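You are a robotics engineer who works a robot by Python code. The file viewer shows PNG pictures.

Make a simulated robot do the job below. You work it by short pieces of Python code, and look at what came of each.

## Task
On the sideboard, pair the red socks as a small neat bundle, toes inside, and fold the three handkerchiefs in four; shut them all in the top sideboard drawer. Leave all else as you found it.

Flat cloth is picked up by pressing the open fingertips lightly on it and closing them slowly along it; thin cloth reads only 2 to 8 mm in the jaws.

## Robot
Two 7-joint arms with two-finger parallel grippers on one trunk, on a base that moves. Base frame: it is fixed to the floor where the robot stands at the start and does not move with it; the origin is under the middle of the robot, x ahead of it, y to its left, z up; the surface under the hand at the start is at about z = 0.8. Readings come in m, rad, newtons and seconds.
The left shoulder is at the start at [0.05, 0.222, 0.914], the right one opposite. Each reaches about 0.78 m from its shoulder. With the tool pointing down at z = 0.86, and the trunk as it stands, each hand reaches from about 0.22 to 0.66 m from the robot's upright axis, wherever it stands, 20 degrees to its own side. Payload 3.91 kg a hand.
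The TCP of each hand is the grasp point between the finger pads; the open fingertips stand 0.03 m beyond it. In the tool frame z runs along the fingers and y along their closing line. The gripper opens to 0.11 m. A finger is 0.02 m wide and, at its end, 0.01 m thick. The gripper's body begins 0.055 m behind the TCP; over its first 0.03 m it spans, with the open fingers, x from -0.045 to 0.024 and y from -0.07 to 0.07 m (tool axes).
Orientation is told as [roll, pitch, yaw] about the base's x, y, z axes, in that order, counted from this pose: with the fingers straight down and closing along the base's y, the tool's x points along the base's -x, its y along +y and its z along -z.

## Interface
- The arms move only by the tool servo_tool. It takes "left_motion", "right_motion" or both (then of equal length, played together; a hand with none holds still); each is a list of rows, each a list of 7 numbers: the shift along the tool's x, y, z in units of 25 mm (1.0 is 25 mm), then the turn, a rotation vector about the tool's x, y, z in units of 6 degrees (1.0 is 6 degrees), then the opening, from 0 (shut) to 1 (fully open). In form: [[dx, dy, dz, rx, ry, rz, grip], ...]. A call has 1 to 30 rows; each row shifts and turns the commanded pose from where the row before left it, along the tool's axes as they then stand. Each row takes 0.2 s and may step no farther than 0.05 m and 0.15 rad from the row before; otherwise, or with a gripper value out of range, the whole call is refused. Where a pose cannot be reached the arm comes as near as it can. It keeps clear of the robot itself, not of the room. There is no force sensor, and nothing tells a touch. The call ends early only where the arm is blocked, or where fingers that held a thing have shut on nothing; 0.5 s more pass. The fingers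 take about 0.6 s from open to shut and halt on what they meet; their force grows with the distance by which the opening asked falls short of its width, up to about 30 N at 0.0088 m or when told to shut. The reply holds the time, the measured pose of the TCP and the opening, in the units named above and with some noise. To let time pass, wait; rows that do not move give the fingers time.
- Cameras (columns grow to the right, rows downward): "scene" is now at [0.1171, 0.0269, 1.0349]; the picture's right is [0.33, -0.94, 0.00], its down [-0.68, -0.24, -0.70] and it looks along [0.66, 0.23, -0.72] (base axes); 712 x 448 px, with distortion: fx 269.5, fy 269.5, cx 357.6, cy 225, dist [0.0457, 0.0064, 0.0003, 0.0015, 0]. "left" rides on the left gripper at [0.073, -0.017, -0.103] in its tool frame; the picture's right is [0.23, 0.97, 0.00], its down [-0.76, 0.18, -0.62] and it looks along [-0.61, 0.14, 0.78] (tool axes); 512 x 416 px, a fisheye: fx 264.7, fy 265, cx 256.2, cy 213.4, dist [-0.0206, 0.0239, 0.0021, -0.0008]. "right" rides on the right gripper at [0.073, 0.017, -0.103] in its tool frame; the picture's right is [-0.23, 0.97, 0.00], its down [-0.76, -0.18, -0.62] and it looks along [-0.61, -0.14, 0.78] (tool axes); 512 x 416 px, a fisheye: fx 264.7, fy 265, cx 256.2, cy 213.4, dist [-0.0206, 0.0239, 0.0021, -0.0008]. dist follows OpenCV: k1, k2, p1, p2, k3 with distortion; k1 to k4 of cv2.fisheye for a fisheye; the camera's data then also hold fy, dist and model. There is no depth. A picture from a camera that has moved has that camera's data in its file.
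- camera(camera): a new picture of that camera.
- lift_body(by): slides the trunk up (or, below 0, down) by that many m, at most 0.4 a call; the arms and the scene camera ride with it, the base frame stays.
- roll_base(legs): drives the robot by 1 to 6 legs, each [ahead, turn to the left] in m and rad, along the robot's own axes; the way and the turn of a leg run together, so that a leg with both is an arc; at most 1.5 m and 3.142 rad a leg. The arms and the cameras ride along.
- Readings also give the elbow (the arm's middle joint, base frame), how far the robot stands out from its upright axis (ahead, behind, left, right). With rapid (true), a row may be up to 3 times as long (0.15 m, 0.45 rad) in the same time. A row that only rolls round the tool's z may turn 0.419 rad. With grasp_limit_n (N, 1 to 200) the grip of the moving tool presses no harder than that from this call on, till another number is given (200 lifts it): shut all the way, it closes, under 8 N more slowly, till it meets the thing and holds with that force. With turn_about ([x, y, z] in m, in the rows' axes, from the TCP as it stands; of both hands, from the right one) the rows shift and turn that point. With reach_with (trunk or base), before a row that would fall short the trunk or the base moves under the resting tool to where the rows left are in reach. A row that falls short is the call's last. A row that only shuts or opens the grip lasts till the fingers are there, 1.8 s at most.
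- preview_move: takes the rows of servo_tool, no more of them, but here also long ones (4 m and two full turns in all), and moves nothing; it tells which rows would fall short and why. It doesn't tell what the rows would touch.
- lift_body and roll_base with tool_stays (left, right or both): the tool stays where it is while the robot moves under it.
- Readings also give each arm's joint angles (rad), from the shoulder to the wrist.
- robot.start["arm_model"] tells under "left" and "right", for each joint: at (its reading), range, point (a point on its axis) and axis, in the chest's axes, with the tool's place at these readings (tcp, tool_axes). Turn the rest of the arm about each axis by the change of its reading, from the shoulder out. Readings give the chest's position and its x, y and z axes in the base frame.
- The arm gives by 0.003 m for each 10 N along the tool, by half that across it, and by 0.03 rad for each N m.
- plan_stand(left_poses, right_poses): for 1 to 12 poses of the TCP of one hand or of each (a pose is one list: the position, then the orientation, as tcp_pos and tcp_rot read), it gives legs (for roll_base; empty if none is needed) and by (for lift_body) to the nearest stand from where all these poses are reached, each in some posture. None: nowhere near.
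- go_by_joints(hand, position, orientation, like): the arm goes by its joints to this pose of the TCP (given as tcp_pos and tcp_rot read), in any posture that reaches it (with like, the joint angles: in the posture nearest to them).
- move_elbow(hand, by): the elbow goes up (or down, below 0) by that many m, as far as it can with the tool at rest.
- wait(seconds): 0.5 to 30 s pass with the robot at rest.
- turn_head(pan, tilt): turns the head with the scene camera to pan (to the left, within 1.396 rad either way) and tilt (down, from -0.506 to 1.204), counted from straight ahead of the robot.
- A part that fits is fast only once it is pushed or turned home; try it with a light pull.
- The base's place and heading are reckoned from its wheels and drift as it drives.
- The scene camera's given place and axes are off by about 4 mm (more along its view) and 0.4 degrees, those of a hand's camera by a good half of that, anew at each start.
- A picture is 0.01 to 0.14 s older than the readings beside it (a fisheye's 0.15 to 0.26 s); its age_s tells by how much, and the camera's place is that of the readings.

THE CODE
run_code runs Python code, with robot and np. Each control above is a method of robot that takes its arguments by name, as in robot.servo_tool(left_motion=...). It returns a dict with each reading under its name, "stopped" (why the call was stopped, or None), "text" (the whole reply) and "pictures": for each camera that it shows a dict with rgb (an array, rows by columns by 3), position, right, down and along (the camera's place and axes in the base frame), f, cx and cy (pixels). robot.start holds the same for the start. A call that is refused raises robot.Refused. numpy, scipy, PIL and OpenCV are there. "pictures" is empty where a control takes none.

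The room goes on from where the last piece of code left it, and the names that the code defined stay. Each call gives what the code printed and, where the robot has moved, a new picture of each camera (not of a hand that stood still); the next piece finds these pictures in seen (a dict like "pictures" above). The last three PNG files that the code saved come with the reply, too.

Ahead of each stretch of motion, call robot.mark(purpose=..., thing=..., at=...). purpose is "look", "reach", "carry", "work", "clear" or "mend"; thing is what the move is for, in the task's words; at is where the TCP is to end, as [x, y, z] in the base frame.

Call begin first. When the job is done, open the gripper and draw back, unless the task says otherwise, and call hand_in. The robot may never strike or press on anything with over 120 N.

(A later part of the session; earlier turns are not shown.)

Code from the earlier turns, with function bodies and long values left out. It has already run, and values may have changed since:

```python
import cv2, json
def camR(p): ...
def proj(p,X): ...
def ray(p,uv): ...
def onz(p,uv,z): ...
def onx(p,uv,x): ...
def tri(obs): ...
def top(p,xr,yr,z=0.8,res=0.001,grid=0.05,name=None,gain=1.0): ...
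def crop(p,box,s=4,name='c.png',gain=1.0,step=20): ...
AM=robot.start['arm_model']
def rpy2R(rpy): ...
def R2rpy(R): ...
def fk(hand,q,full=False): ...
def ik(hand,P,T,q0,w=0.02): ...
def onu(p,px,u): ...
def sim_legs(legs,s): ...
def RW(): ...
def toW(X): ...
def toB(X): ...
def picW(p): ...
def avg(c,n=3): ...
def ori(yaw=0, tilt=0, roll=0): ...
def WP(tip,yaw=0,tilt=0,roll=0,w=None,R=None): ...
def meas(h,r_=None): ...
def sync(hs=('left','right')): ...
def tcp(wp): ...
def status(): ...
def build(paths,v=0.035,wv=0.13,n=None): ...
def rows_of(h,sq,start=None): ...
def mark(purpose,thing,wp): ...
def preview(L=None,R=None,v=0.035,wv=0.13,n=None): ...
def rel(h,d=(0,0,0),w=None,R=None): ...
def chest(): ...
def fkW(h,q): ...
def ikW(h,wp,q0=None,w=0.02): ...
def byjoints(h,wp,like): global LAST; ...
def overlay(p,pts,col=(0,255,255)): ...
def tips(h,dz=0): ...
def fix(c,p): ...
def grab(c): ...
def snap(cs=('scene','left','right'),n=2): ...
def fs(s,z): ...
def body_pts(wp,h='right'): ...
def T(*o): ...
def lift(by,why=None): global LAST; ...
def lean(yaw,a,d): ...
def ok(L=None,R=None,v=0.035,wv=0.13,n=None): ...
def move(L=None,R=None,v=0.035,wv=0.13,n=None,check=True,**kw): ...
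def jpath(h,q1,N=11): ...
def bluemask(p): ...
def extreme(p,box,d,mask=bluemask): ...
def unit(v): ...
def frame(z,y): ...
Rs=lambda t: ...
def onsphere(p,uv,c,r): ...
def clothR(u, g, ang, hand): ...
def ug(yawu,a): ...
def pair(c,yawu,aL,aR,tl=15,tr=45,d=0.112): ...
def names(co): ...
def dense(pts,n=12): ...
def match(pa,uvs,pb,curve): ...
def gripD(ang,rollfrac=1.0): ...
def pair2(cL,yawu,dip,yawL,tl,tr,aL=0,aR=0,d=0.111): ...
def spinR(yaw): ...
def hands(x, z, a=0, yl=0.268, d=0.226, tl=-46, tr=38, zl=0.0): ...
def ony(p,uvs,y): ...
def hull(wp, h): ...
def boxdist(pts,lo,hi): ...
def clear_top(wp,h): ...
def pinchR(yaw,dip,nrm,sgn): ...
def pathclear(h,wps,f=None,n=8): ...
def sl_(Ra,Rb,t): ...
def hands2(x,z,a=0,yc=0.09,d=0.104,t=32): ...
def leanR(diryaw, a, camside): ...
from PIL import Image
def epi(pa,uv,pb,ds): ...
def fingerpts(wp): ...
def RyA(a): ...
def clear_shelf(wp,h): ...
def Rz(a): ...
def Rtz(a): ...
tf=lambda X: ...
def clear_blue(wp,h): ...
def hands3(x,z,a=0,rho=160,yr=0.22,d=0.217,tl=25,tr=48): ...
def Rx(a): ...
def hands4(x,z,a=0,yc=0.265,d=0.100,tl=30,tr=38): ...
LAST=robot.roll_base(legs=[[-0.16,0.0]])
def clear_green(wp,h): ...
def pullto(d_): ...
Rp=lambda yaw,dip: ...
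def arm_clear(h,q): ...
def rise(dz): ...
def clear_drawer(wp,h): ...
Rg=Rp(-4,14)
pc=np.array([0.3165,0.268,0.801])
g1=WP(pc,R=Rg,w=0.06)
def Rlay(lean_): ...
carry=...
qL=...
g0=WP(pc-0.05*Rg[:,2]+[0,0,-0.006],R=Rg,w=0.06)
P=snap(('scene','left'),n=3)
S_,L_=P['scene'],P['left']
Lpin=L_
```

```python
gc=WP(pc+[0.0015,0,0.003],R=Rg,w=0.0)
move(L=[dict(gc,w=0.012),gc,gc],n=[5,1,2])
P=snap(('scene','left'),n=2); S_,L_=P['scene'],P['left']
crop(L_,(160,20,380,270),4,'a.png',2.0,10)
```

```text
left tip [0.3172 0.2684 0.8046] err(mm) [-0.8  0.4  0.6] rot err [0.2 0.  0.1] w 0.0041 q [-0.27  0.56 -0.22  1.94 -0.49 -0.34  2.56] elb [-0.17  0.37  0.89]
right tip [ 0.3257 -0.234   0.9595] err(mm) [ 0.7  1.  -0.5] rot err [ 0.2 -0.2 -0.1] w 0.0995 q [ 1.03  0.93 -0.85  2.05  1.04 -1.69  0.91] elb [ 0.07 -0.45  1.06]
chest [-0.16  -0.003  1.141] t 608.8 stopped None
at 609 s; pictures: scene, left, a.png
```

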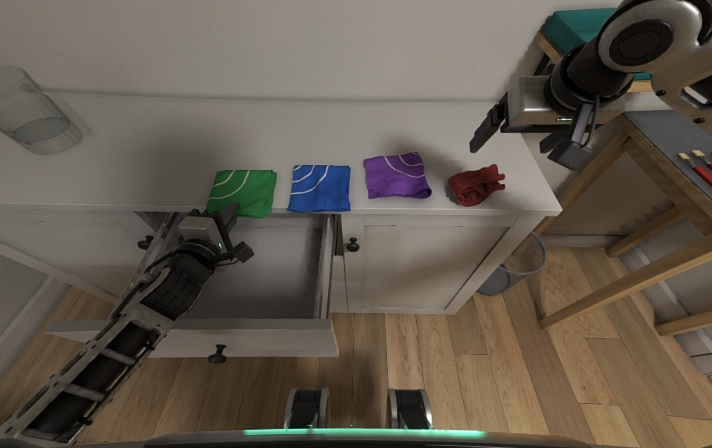

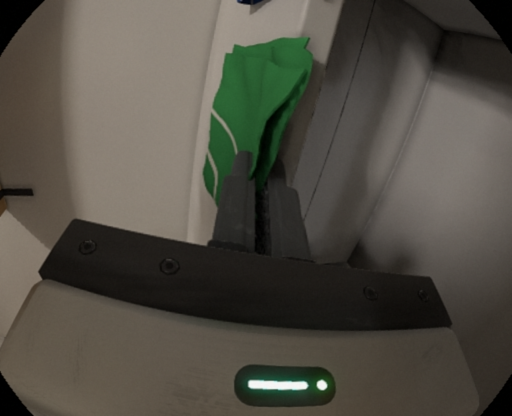

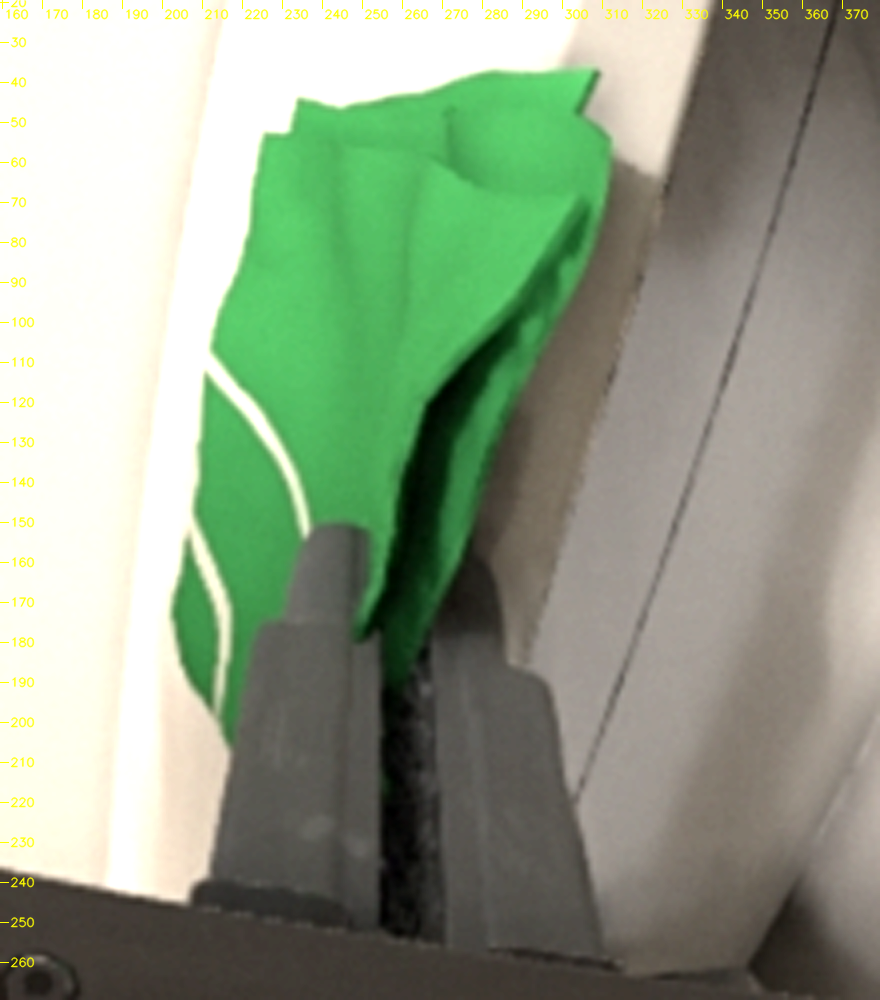

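```python
carry=[WP((0.318,0.268,0.84),R=Rp(-4,30),w=0),WP((0.31,0.272,0.895),R=Rp(-6,52),w=0),WP((0.265,0.31,0.912),R=sl_(Rp(-6,66),Rlay(12),0.45),w=0),WP((0.232,0.36,0.86),R=Rlay(12),w=0),WP((0.232,0.385,0.73),R=Rlay(18),w=0)]
print(pathclear('left',carry,clear_drawer),pathclear('left',carry))
mark('carry','green handkerchief',WP((0.235,0.335,0.58),R=Rlay(38)))
move(L=carry,v=[0.016,0.02,0.025,0.025,0.028],wv=0.12)
print(arm_clear('left',LAST['left_joint angles']))
P=snap(('scene','left'),n=2); S_,L_=P['scene'],P['left']
Image.fromarray(np.clip(cv2.resize(L_['rgb'],None,fx=2,fy=2,interpolation=cv2.INTER_CUBIC)*2.0,0,255).astype(np.uint8)).save('b.png')
crop(S_,(60,170,360,370),4,'a.png',2.0,20)
```

```text
[0.0445, 0.1092, 0.1814, 0.1472, 0.0686] [0.0031, 0.039, 0.0941, 0.0964, 0.042]
left tip [0.2317 0.3849 0.7304] err(mm) [-0.3 -0.1  0.4] rot err [-0.1 -0.   0.1] w 0.0041 q [ 0.6   0.99 -0.97  1.72  0.8  -1.57  0.62] elb [-0.01  0.46  1.  ]
right tip [ 0.3258 -0.2341  0.9595] err(mm) [ 0.8  0.9 -0.5] rot err [ 0.2 -0.2 -0.1] w 0.0995 q [ 1.03  0.93 -0.85  2.05  1.04 -1.69  0.91] elb [ 0.07 -0.45  1.06]
chest [-0.16  -0.003  1.141] t 615.2 stopped None
0.11
at 615 s; pictures: scene, left, b.png, a.png
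```

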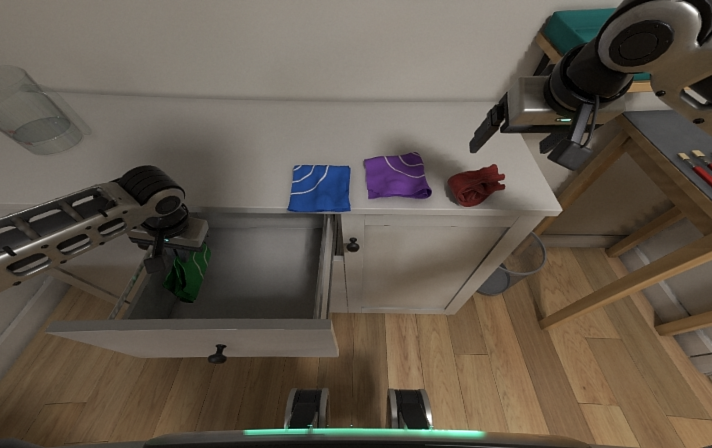

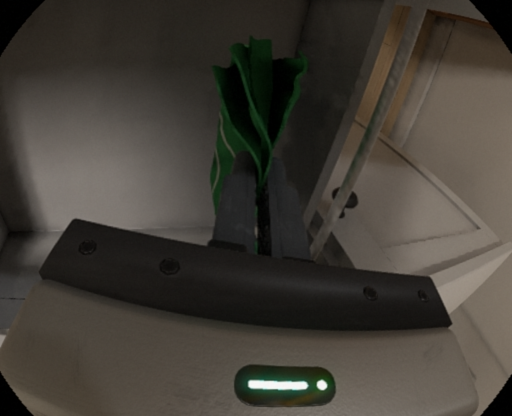

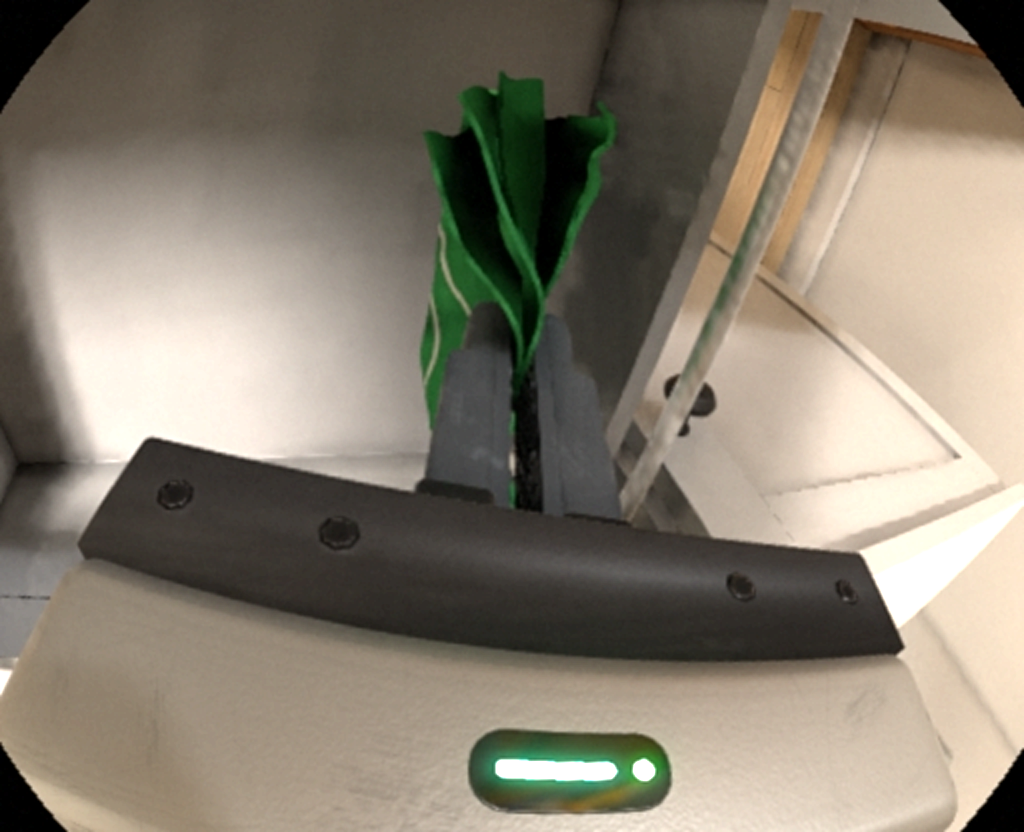

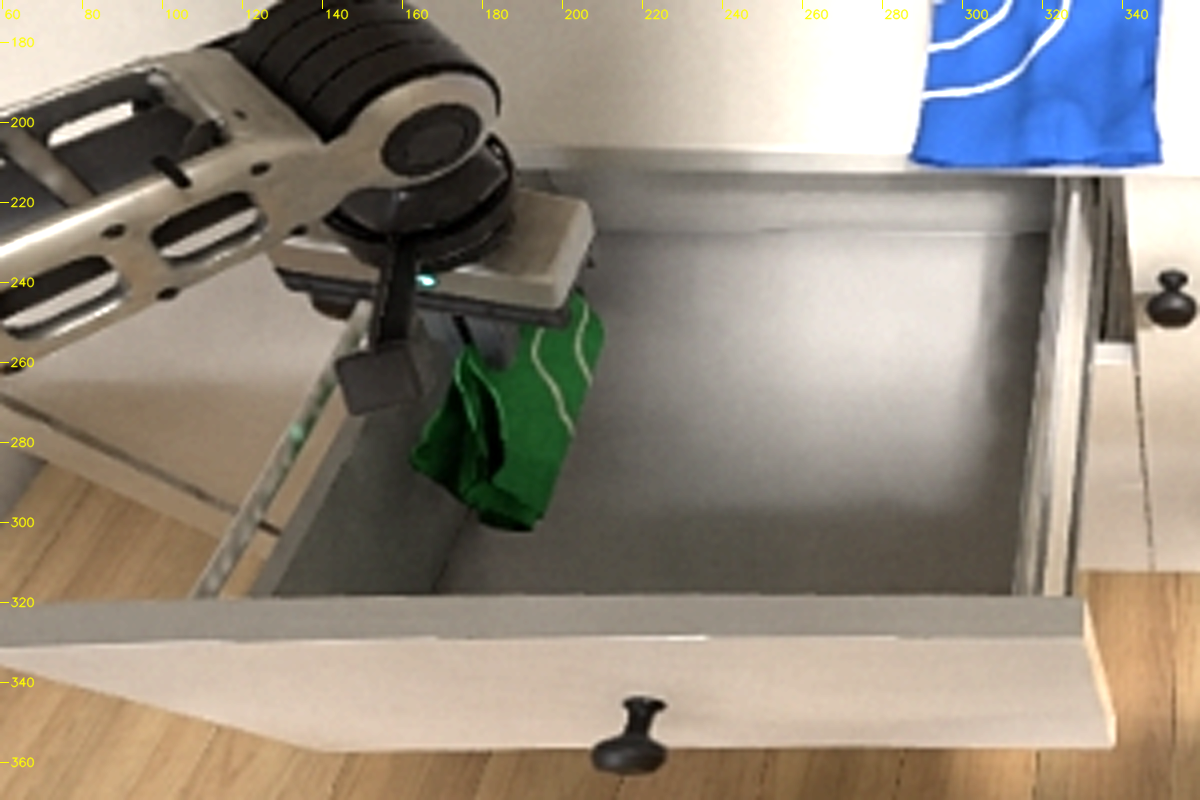

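```python
status()
```

```text
left tip [0.2317 0.3849 0.7304] err(mm) [-0.3 -0.1  0.4] rot err [-0.1 -0.   0.1] w 0.0041 q [ 0.6   0.99 -0.97  1.72  0.8  -1.57  0.62] elb [-0.01  0.46  1.  ]
right tip [ 0.3258 -0.2341  0.9595] err(mm) [ 0.8  0.9 -0.5] rot err [ 0.2 -0.2 -0.1] w 0.0995 q [ 1.03  0.93 -0.85  2.05  1.04 -1.69  0.91] elb [ 0.07 -0.45  1.06]
chest [-0.16  -0.003  1.141] t 615.2 stopped None
at 615 s; pictures: none, as the robot has not moved
```

```python
S=snap()
from PIL import Image
for c in ('scene','left'):
    im=Image.fromarray(np.clip(S[c]['rgb'],0,255).astype(np.uint8)); im=im.resize((im.width*2,im.height*2),Image.BICUBIC); im.save(f'/tmp/{c}_now.png')
im=Image.fromarray(np.clip(Lpin['rgb'],0,255).astype(np.uint8)); im=im.resize((im.width*2,im.height*2),Image.BICUBIC); im.save('/tmp/Lpin.png')
```

```text
at 615 s; pictures: scene_now.png, left_now.png, Lpin.png
```

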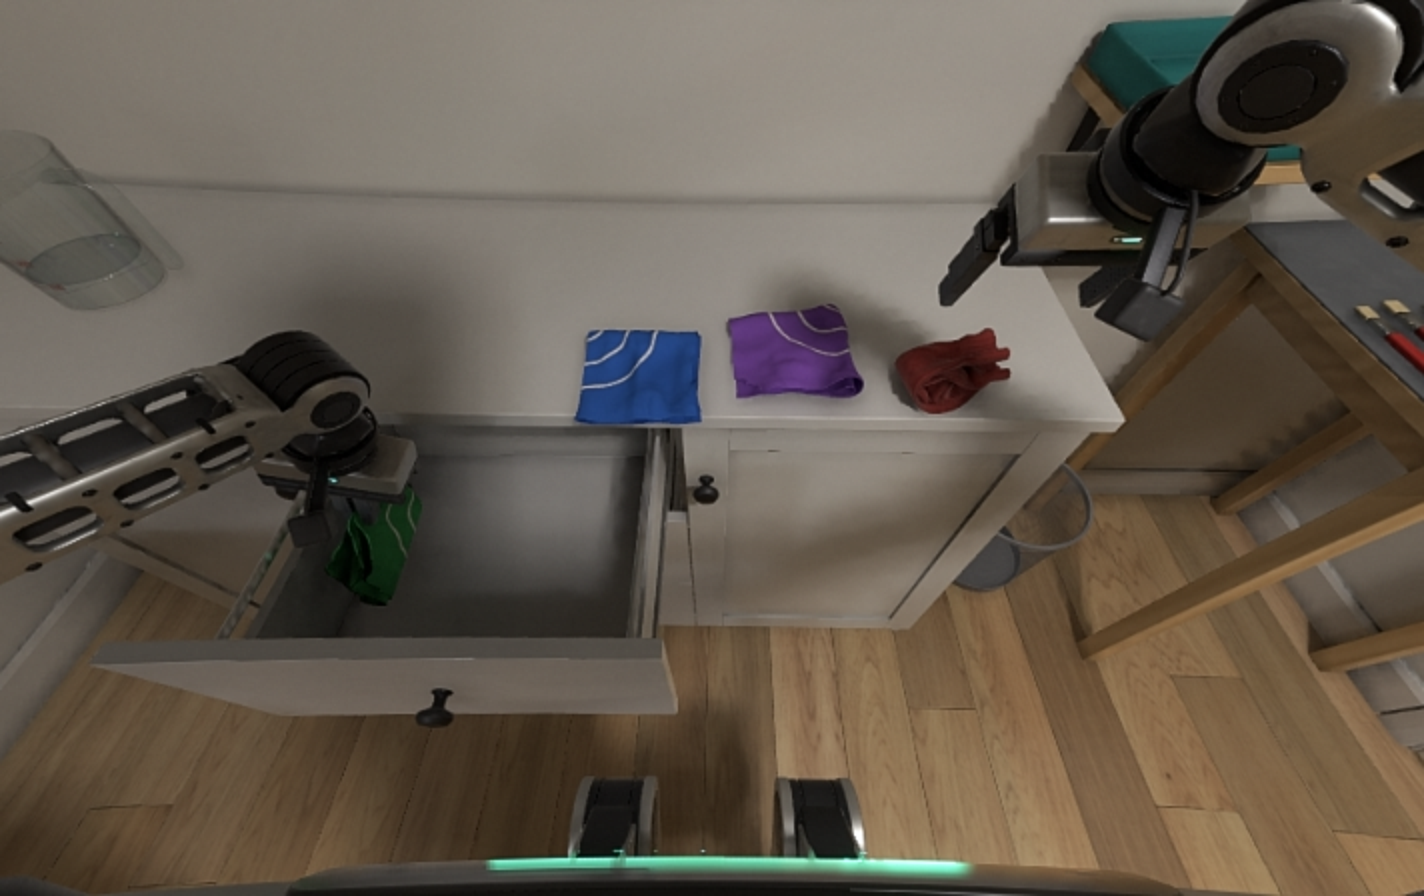

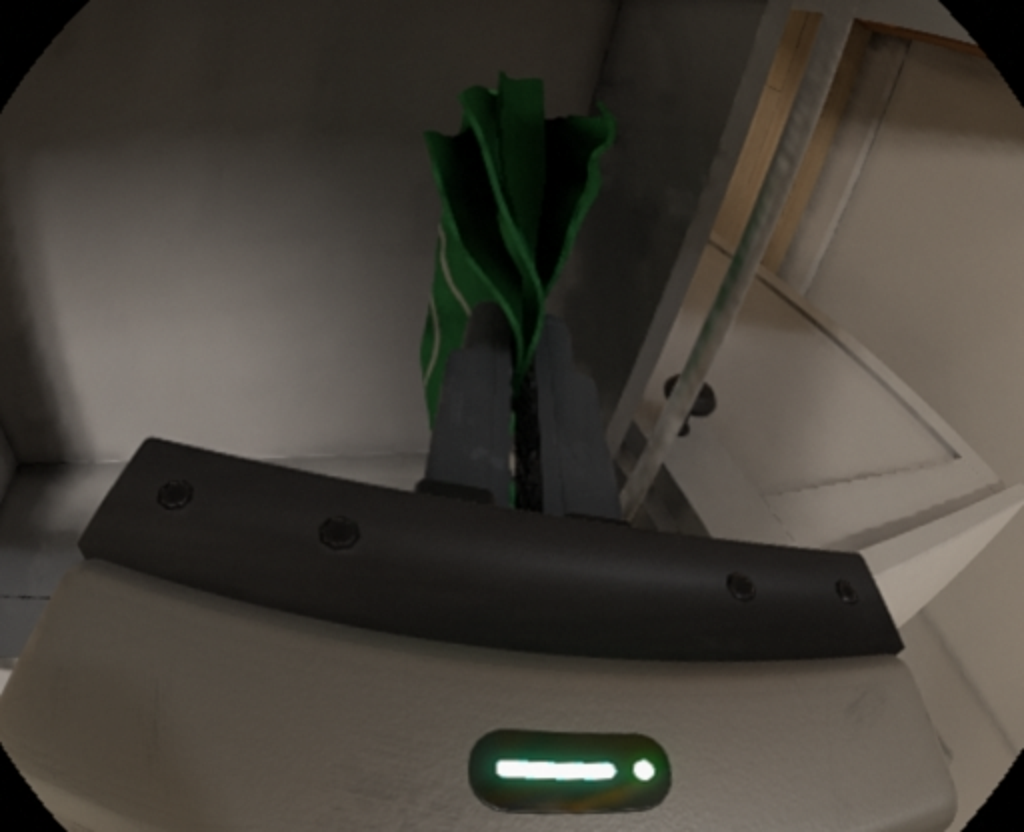

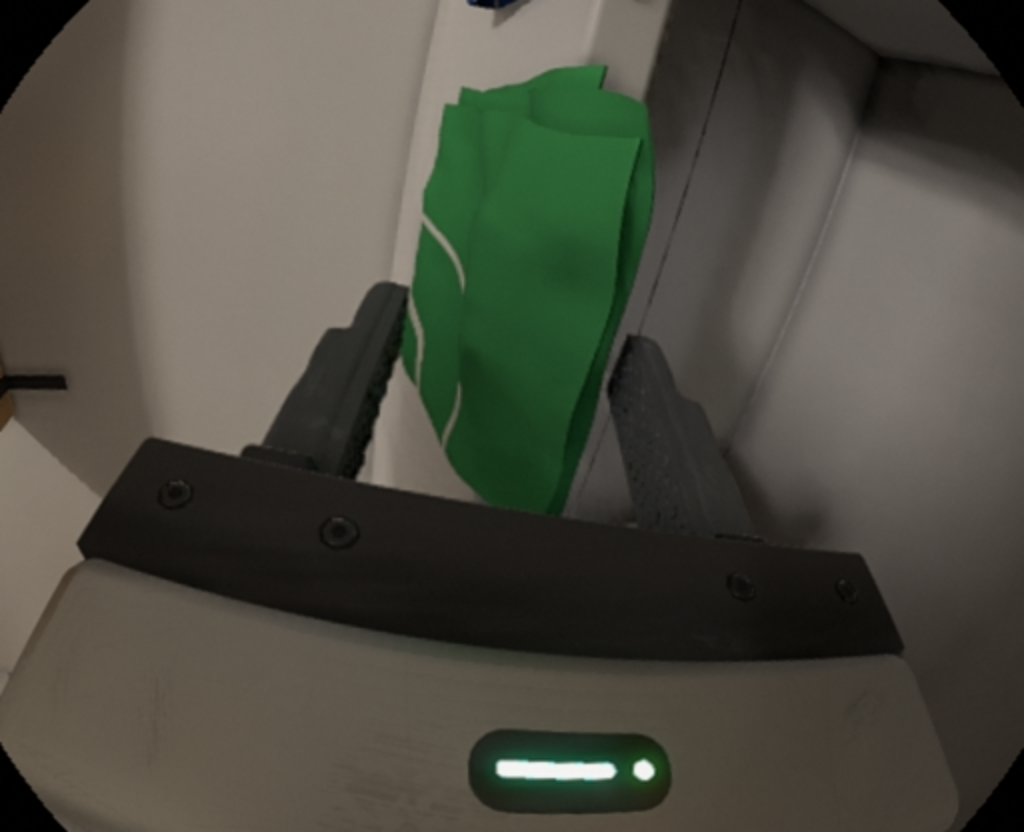

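```python
Sc=S['scene']; L_=S['left']
T((Lpin,(439,28.5)),(L_,(9,232)))
T((Lpin,(439,28.5)),(Sc,(321.5,228)))
T((L_,(9,232)),(Sc,(321.5,228)))
T((L_,(9,232)),(Sc,(321.5,228)),(Lpin,(439,28.5)))
crop(Sc,(150,190,370,340),6,'/tmp/a.png',gain=1.8)
crop(L_,(0,160,260,330),5,'/tmp/b.png',gain=1.8)
crop(Lpin,(300,0,512,280),4,'/tmp/c.png',gain=1.8)
```

```text
[0.4182 0.1013 0.5844] [0.0005 0.0005]
[0.3945 0.113  0.6144] [0.0014 0.0014]
[0.4034 0.1153 0.6014] [0.0016 0.0016]
[0.4022 0.1132 0.6031] [0.0031 0.0026 0.0044]
at 615 s; pictures: a.png, b.png, c.png
```

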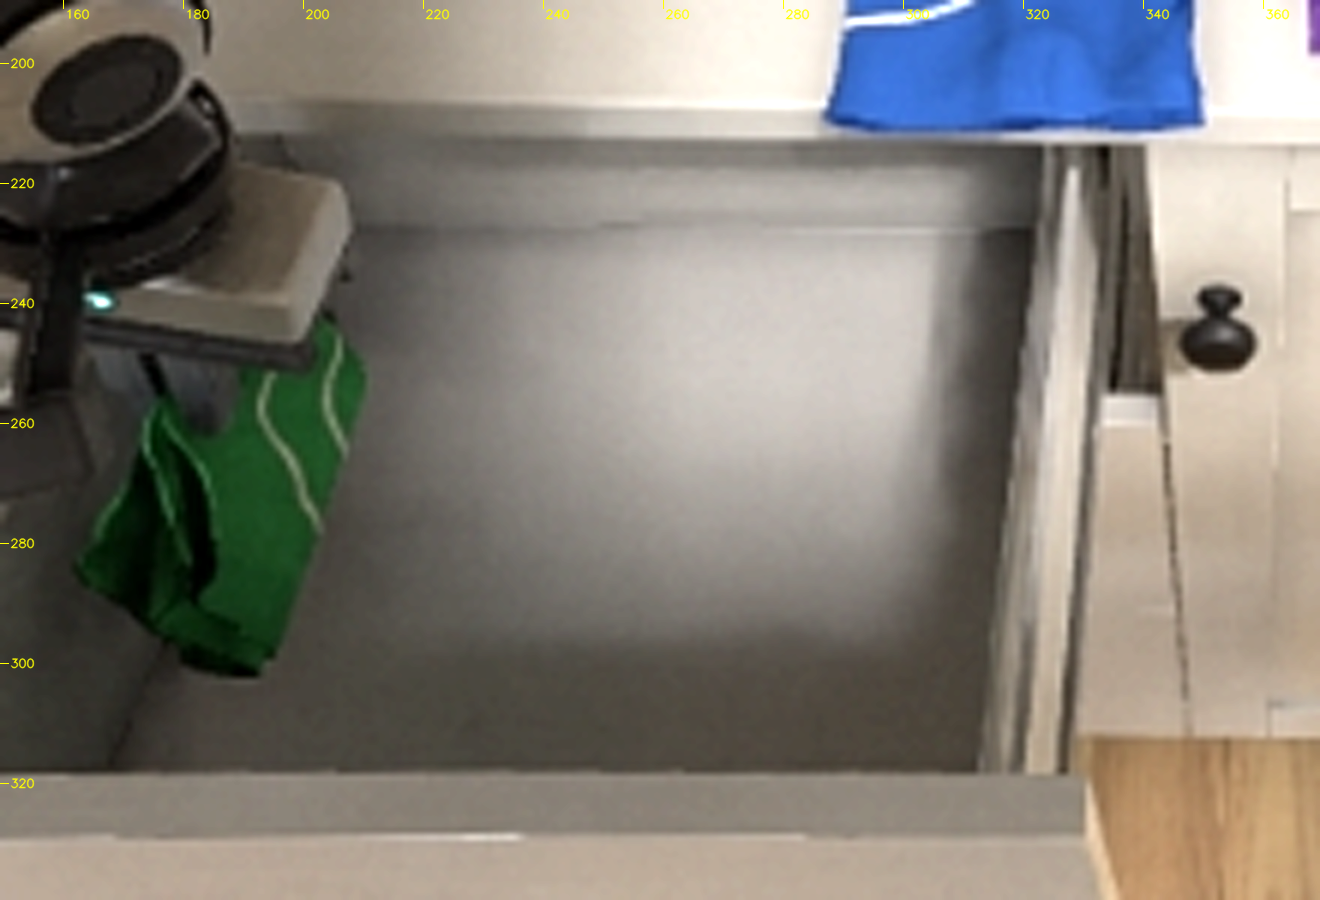

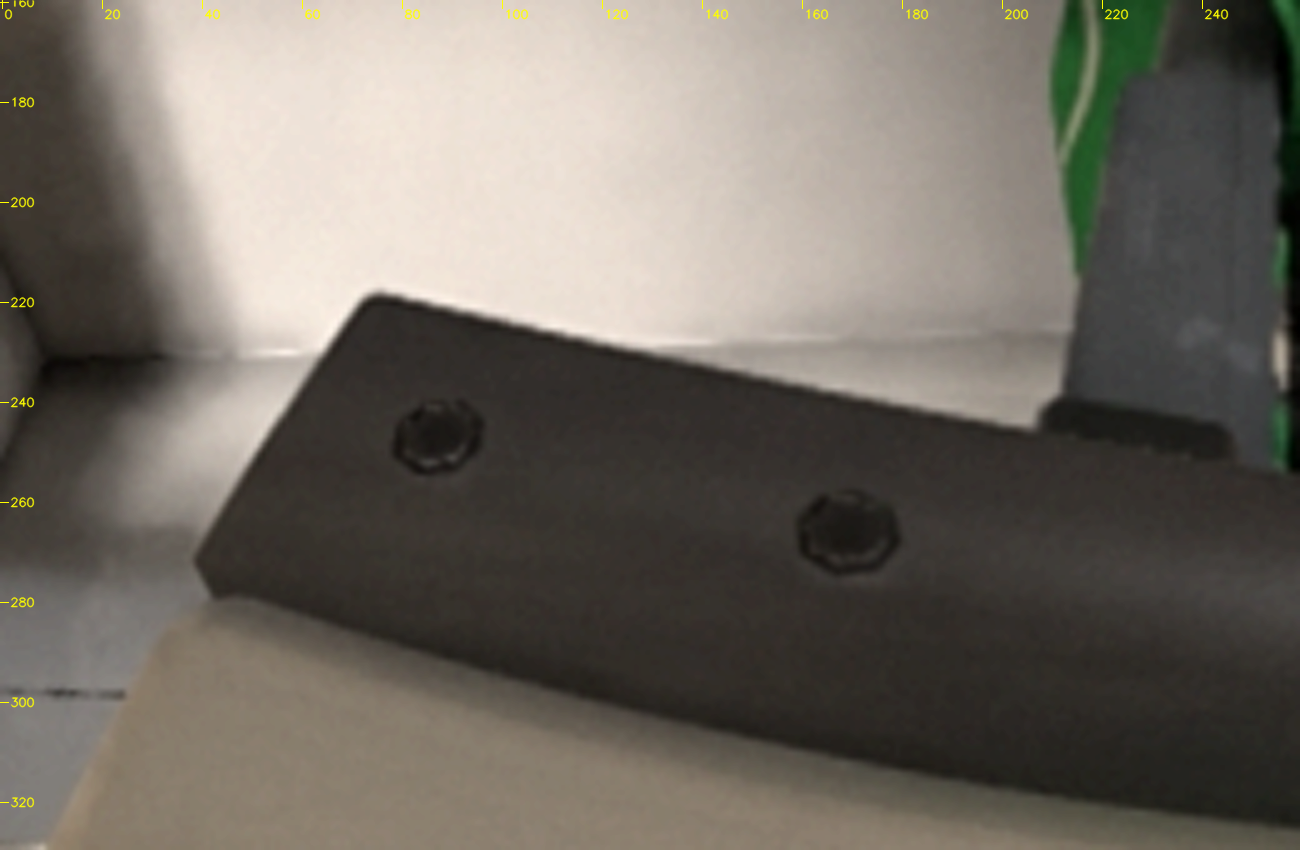

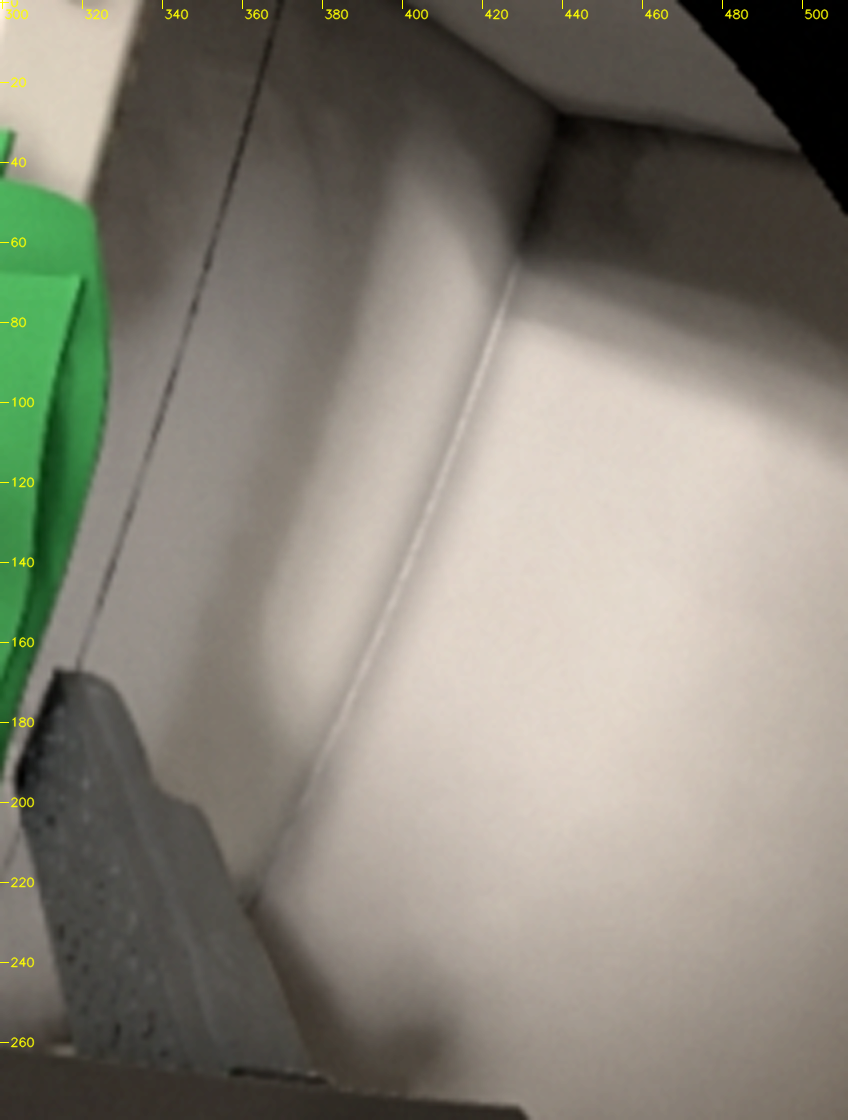

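```python
obs_back=[(Sc,(220,227.2)),(Sc,(260,227.0)),(Sc,(300,228.0)),(L_,(60,230)),(L_,(160,228)),(L_,(200,226)),(Lpin,(420,90)),(Lpin,(400,146)),(Lpin,(380,192))]
obs_left=[(Sc,(168,316)),(Sc,(176,298)),(L_,(309,2)),(L_,(298,50))]
obs_right=[(Lpin,(460,31)),(Lpin,(495,38)),(L_,(2,218))]
for z in (0.56,0.57,0.58,0.59,0.60,0.61):
    print(z,'back x',[round(float(onz(p,uv,z)[0]),3) for p,uv in obs_back],'left y',[round(float(onz(p,uv,z)[1]),3) for p,uv in obs_left],'right y',[round(float(onz(p,uv,z)[1]),3) for p,uv in obs_right])
crop(L_,(190,0,400,200),5,'/tmp/b.png',gain=2.5)
```

```text
Traceback (most recent call last):
  File "code282", line 5, in <module>
    print(z,'back x',[round(float(onz(p,uv,z)[0]),3) for p,uv in obs_back],'left y',[round(float(onz(p,uv,z)[1]),3) for p,uv in obs_left],'right y',[round(float(onz(p,uv,z)[1]),3) for p,uv in obs_right])
                            ~~~~~^^^^^^^^^^^^^^^^
TypeError: only length-1 arrays can be converted to Python scalars
at 615 s; pictures: none, as the robot has not moved
```

```python
oz=lambda p,uv,z: np.ravel(onz(p,uv,z))
for z in (0.56,0.57,0.58,0.59,0.60,0.61):
    print(z,'back x',[round(float(oz(p,uv,z)[0]),3) for p,uv in obs_back],'left y',[round(float(oz(p,uv,z)[1]),3) for p,uv in obs_left],'right y',[round(float(oz(p,uv,z)[1]),3) for p,uv in obs_right])
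crop(L_,(190,0,400,200),5,'/tmp/b.png',gain=2.5)
```

```text
0.56 back x [0.43, 0.434, 0.433, 0.438, 0.438, 0.437, 0.439, 0.436, 0.435] left y [0.476, 0.476, 0.472, 0.476] right y [0.091, 0.091, 0.08]
0.57 back x [0.423, 0.427, 0.426, 0.429, 0.429, 0.427, 0.43, 0.428, 0.427] left y [0.469, 0.469, 0.468, 0.471] right y [0.094, 0.095, 0.088]
0.58 back x [0.416, 0.42, 0.419, 0.419, 0.42, 0.418, 0.421, 0.419, 0.418] left y [0.462, 0.462, 0.463, 0.466] right y [0.098, 0.099, 0.097]
0.59 back x [0.409, 0.413, 0.412, 0.41, 0.41, 0.409, 0.413, 0.41, 0.41] left y [0.455, 0.455, 0.458, 0.461] right y [0.102, 0.102, 0.105]
0.6 back x [0.402, 0.406, 0.405, 0.4, 0.401, 0.399, 0.404, 0.402, 0.401] left y [0.448, 0.448, 0.453, 0.456] right y [0.106, 0.106, 0.114]
0.61 back x [0.395, 0.399, 0.398, 0.391, 0.391, 0.39, 0.395, 0.393, 0.393] left y [0.441, 0.441, 0.448, 0.451] right y [0.11, 0.11, 0.122]
at 615 s; pictures: b.png
```

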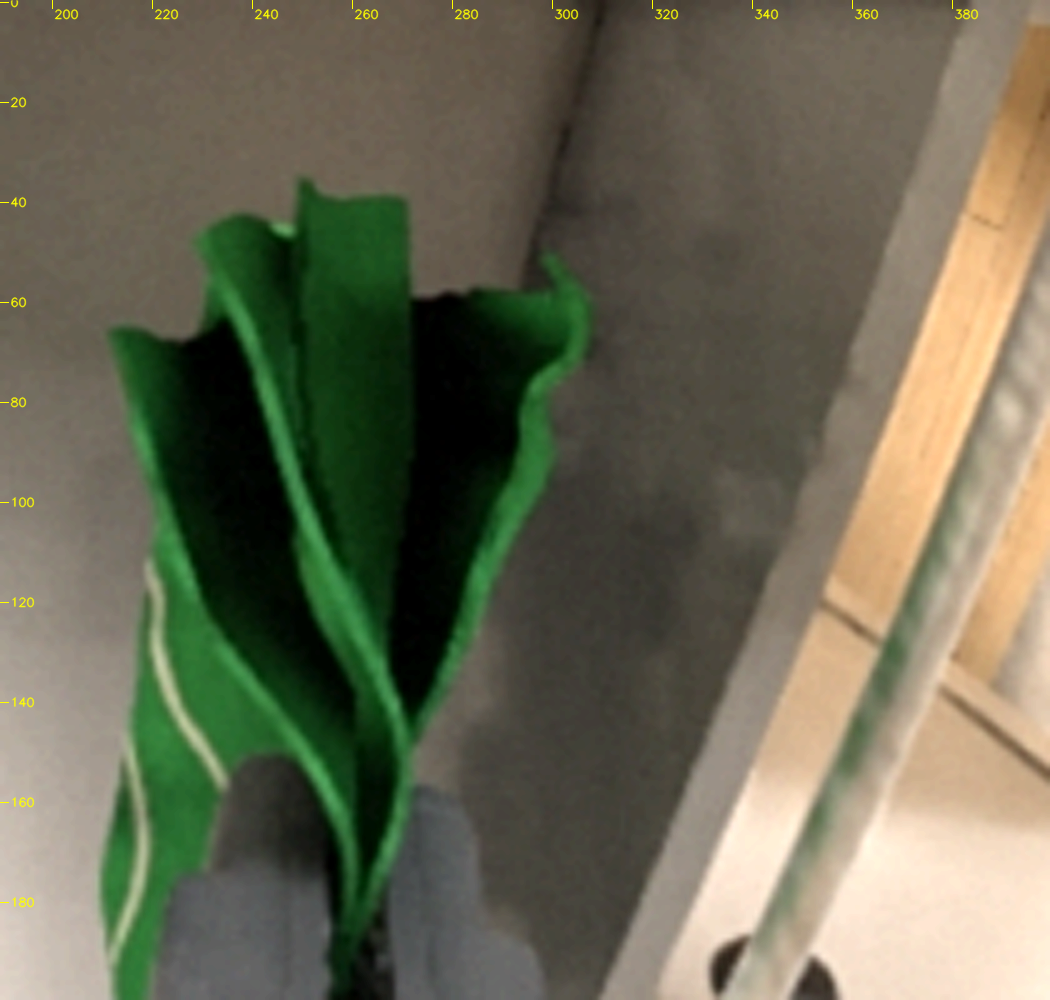

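```python
ZF=0.581
def chk(h,wps,q=None):
    q=np.array(LAST[h+'_joints'] if q is None and (h+'_joints') in LAST else q) 
    return q
print([k for k in LAST.keys()])
```

```text
['stopped', 'text', 'time_s', 'left_tcp_pos', 'left_tcp_rot', 'left_width', 'left_joint angles', 'left_elbow', 'right_tcp_pos', 'right_tcp_rot', 'right_width', 'right_joint angles', 'right_elbow', "left joints allow a turn about the tool's z of", 'trunk travel left (down, up)', 'robot x, y, heading', 'stands out', 'chest position', 'chest axes', 'head pan, tilt', 'pictures']
at 615 s; pictures: none, as the robot has not moved
```

```python
def survey(h,wps,q=None,verbose=True):
    q=np.array(LAST[h+'_joint angles']) if q is None else q
    for w_ in wps:
        w2=dict(w_); w2['w']=w2['w'] if w2['w'] is not None else 0.004
        r=ikW(h,w2,q); q=np.array(r[0]); 
        P_,T_,pts=fkW(h,q)
        if verbose: print(w2['tip'].round(3),'q',q.round(2),'res',np.round(r[1:],4) if len(r)>1 else '', 'arm',arm_clear(h,q),'drawer',round(float(clear_drawer(w2,h)),3),'top',round(float(clear_top(w2,h)),3),'minz',round(float(hull(w2,h)[:,2].min()),3),'el',pts[3].round(2))
    return q
layG=[WP((0.232,0.405,0.700),R=Rlay(21)),WP((0.234,0.392,0.655),R=Rlay(28)),WP((0.235,0.362,0.620),R=Rlay(34)),WP((0.235,0.328,0.596),R=Rlay(38))]
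survey('left',layG); print(ok(L=layG))
print([ (j['range']) for j in AM['left']['joints']] if isinstance(AM['left'],dict) and 'joints' in AM['left'] else AM['left'])
```

```text
[0.232 0.405 0.7  ] q [ 0.58  0.96 -1.01  1.62  0.72 -1.5   0.61] res [0. 0.] arm 0.082 drawer 0.042 top 0.042 minz 0.696 el [-0.01  0.46  0.99]
[0.234 0.392 0.655] q [ 0.57  0.81 -1.11  1.47  0.54 -1.51  0.69] res [0. 0.] arm 0.043 drawer 0.035 top 0.033 minz 0.649 el [0.01 0.43 0.96]
[0.235 0.362 0.62 ] q [ 0.58  0.63 -1.19  1.32  0.41 -1.54  0.77] res [0. 0.] arm 0.029 drawer 0.024 top 0.032 minz 0.613 el [0.02 0.38 0.93]
[0.235 0.328 0.596] q [ 0.58  0.48 -1.24  1.16  0.33 -1.56  0.83] res [0. 0.] arm 0.021 drawer 0.024 top 0.032 minz 0.589 el [0.04 0.34 0.92]
True
{'at': [2.23385, 0.99187, -2.00852, 1.58668, 1.91812, -1.69821, 0.53896], 'range': [[-1.15192, 2.96706], [-0.40143, 2.56563], [-2.56563, 2.56563], [0.03491, 2.51327], [-2.86234, 2.86234], [-2.00713, 2.00713], [-3.00197, 3.00197]], 'point': [[0.05, 0.1578, 0.0], [0.05, 0.2222, 0.0], [0.0885, 0.297, 0.0301], [0.1955, 0.4614, 0.1029], [0.2828, 0.4311, 0.1214], [0.4496, 0.3315, 0.1463], [0.4496, 0.3316, 0.0913]], 'axis': [[0.0, -1.0, 0.0], [-0.6155, 0.0, 0.7882], [-0.4312, -0.8371, -0.3367], [0.2778, 0.2319, -0.9322], [-0.8515, 0.5088, -0.1272], [-0.5128, -0.8585, -0.0013], [-0.0008, -0.0011, 1.0]], 'slides': [False, False, False, False, False, False, False], 'tcp': [0.4498, 0.3317, -0.0437], 'tool_axes': [[-1.0, -0.0006, -0.0008], [-0.0006, 1.0, 0.0011], [0.0008, 0.0011, -1.0]]}
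at 615 s; pictures: scene
```

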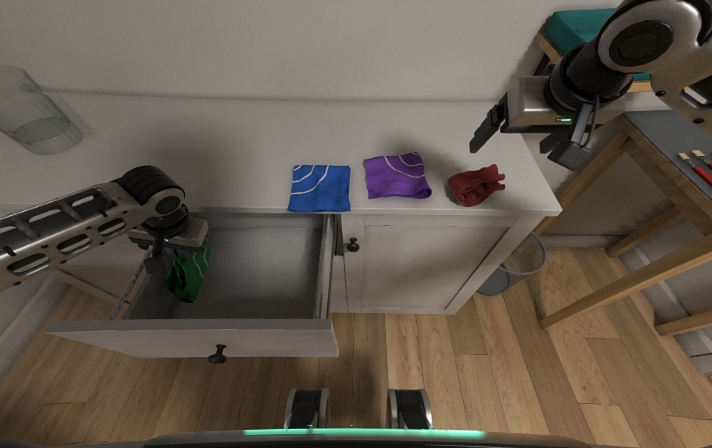

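```python
mark('carry','green handkerchief',layG[-1])
move(L=layG[:3],v=0.018,wv=0.08)
print(arm_clear('left',LAST['left_joint angles']))
S=snap(('scene','left')); crop(S['scene'],(120,190,370,350),5,'/tmp/a.png',gain=1.8); crop(S['left'],(100,0,420,300),3,'/tmp/b.png',gain=2.0)
```

```text
left tip [0.2359 0.3623 0.6211] err(mm) [0.9 0.3 1.1] rot err [0.1 0.1 0.2] w 0.0041 q [ 0.58  0.63 -1.2   1.31  0.42 -1.54  0.78] elb [0.03 0.38 0.94]
right tip [ 0.3258 -0.2341  0.9595] err(mm) [ 0.8  0.9 -0.5] rot err [ 0.2 -0.2 -0.1] w 0.0995 q [ 1.03  0.93 -0.85  2.05  1.04 -1.69  0.91] elb [ 0.07 -0.45  1.05]
chest [-0.16  -0.003  1.141] t 617.5 stopped None
0.027
at 618 s; pictures: scene, left, a.png, b.png
```

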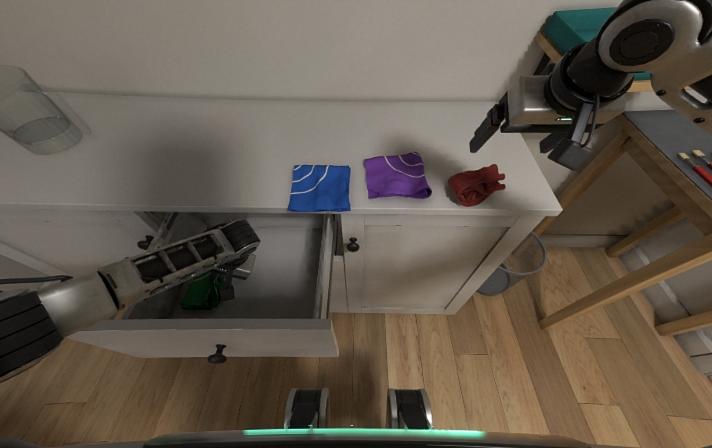

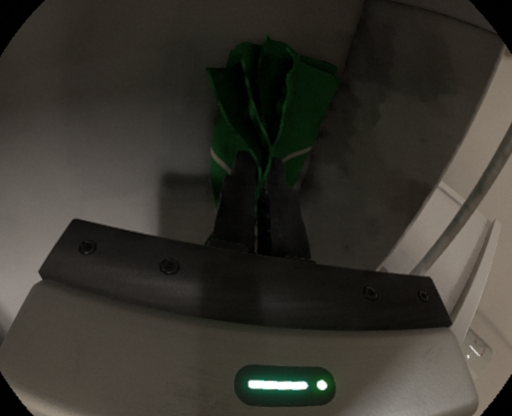

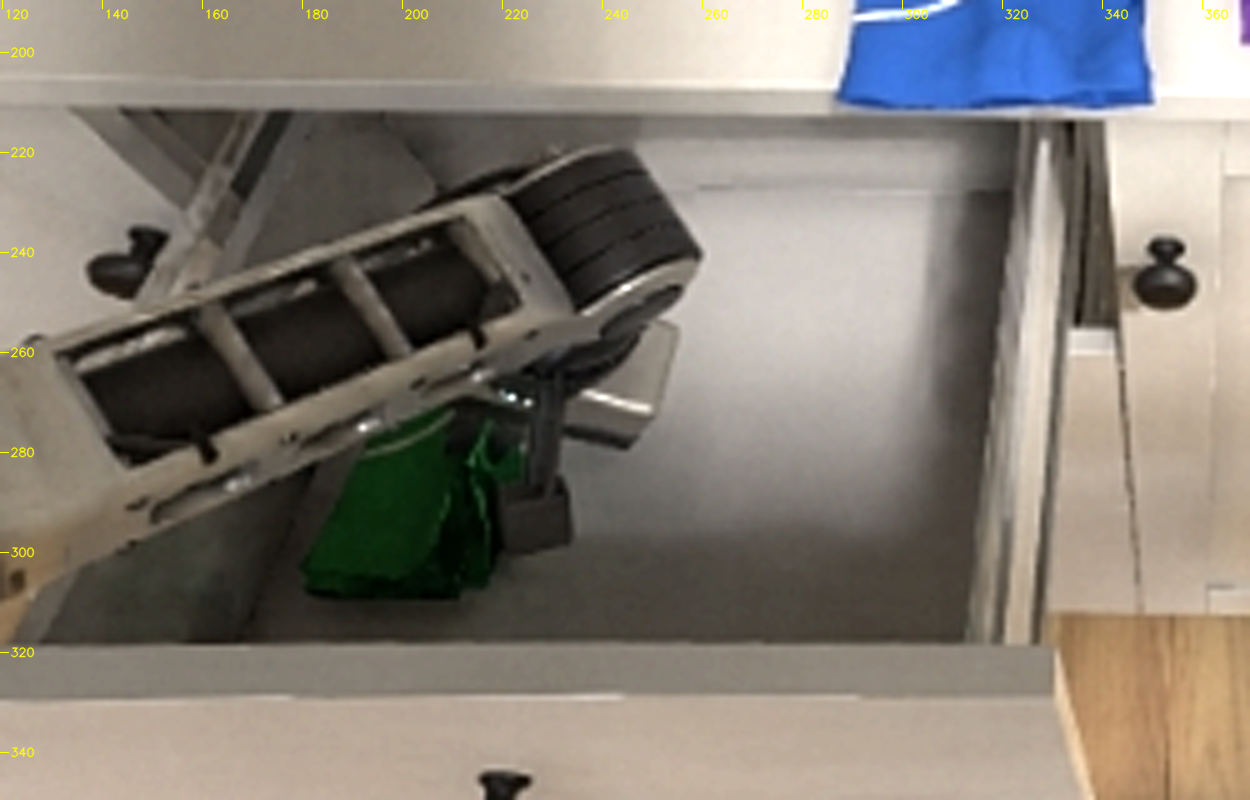

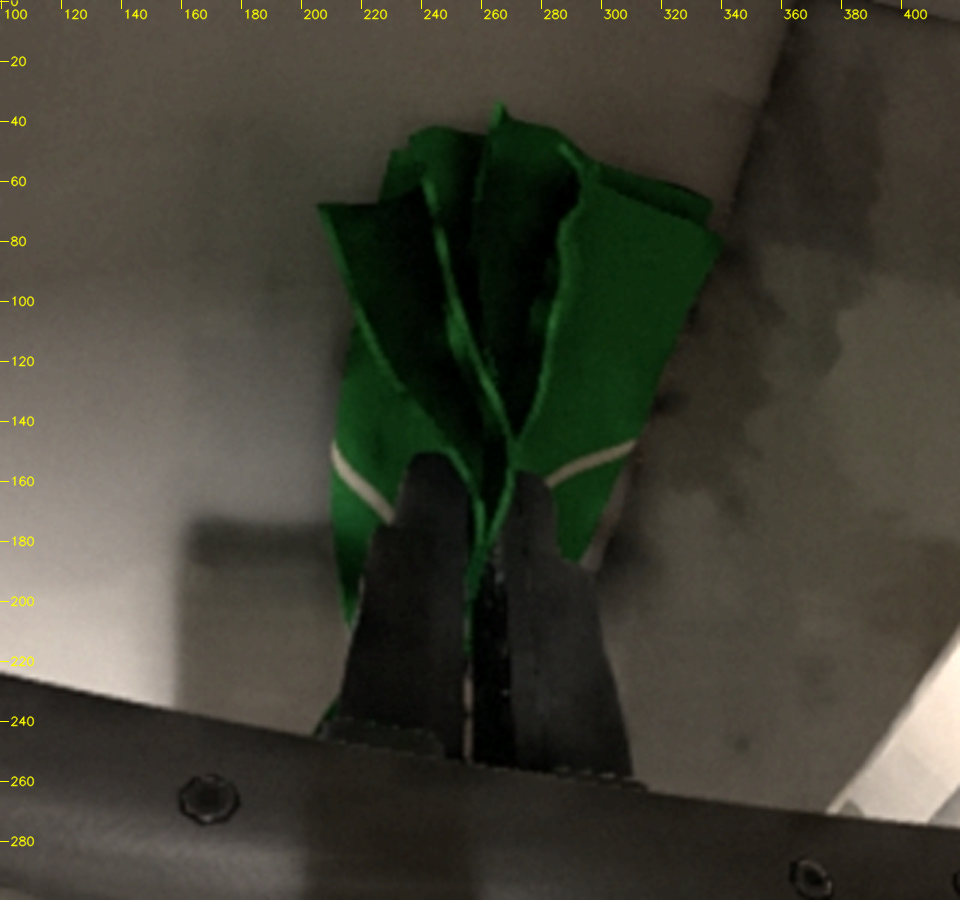

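```python
endG=[WP((0.235,0.340,0.604),R=Rlay(37)),WP((0.235,0.316,0.596),R=Rlay(40))]
survey('left',endG)
mark('carry','green handkerchief',endG[-1])
move(L=endG,v=0.014,wv=0.06)
print(arm_clear('left',LAST['left_joint angles']))
S=snap(('scene','left')); crop(S['scene'],(120,190,370,350),5,'/tmp/a.png',gain=1.8); crop(S['left'],(100,0,420,300),3,'/tmp/b.png',gain=2.0)
```

```text
[0.235 0.34  0.604] q [ 0.58  0.53 -1.24  1.22  0.35 -1.55  0.82] res [0. 0.] arm 0.027 drawer 0.024 top 0.032 minz 0.597 el [0.03 0.36 0.92]
[0.235 0.316 0.596] q [ 0.59  0.43 -1.27  1.13  0.31 -1.59  0.86] res [0. 0.] arm 0.019 drawer 0.024 top 0.032 minz 0.588 el [0.04 0.33 0.91]
left tip [0.2358 0.3157 0.597 ] err(mm) [ 0.8 -0.3  1. ] rot err [-0.3  0.  -0. ] w 0.0041 q [ 0.59  0.43 -1.26  1.13  0.3  -1.59  0.85] elb [0.04 0.33 0.91]
right tip [ 0.3258 -0.2339  0.9596] err(mm) [ 0.8  1.1 -0.4] rot err [ 0.2 -0.2 -0.1] w 0.0995 q [ 1.03  0.93 -0.85  2.05  1.04 -1.69  0.91] elb [ 0.07 -0.45  1.05]
chest [-0.16  -0.003  1.141] t 619.4 stopped None
0.02
at 619 s; pictures: scene, left, a.png, b.png
```

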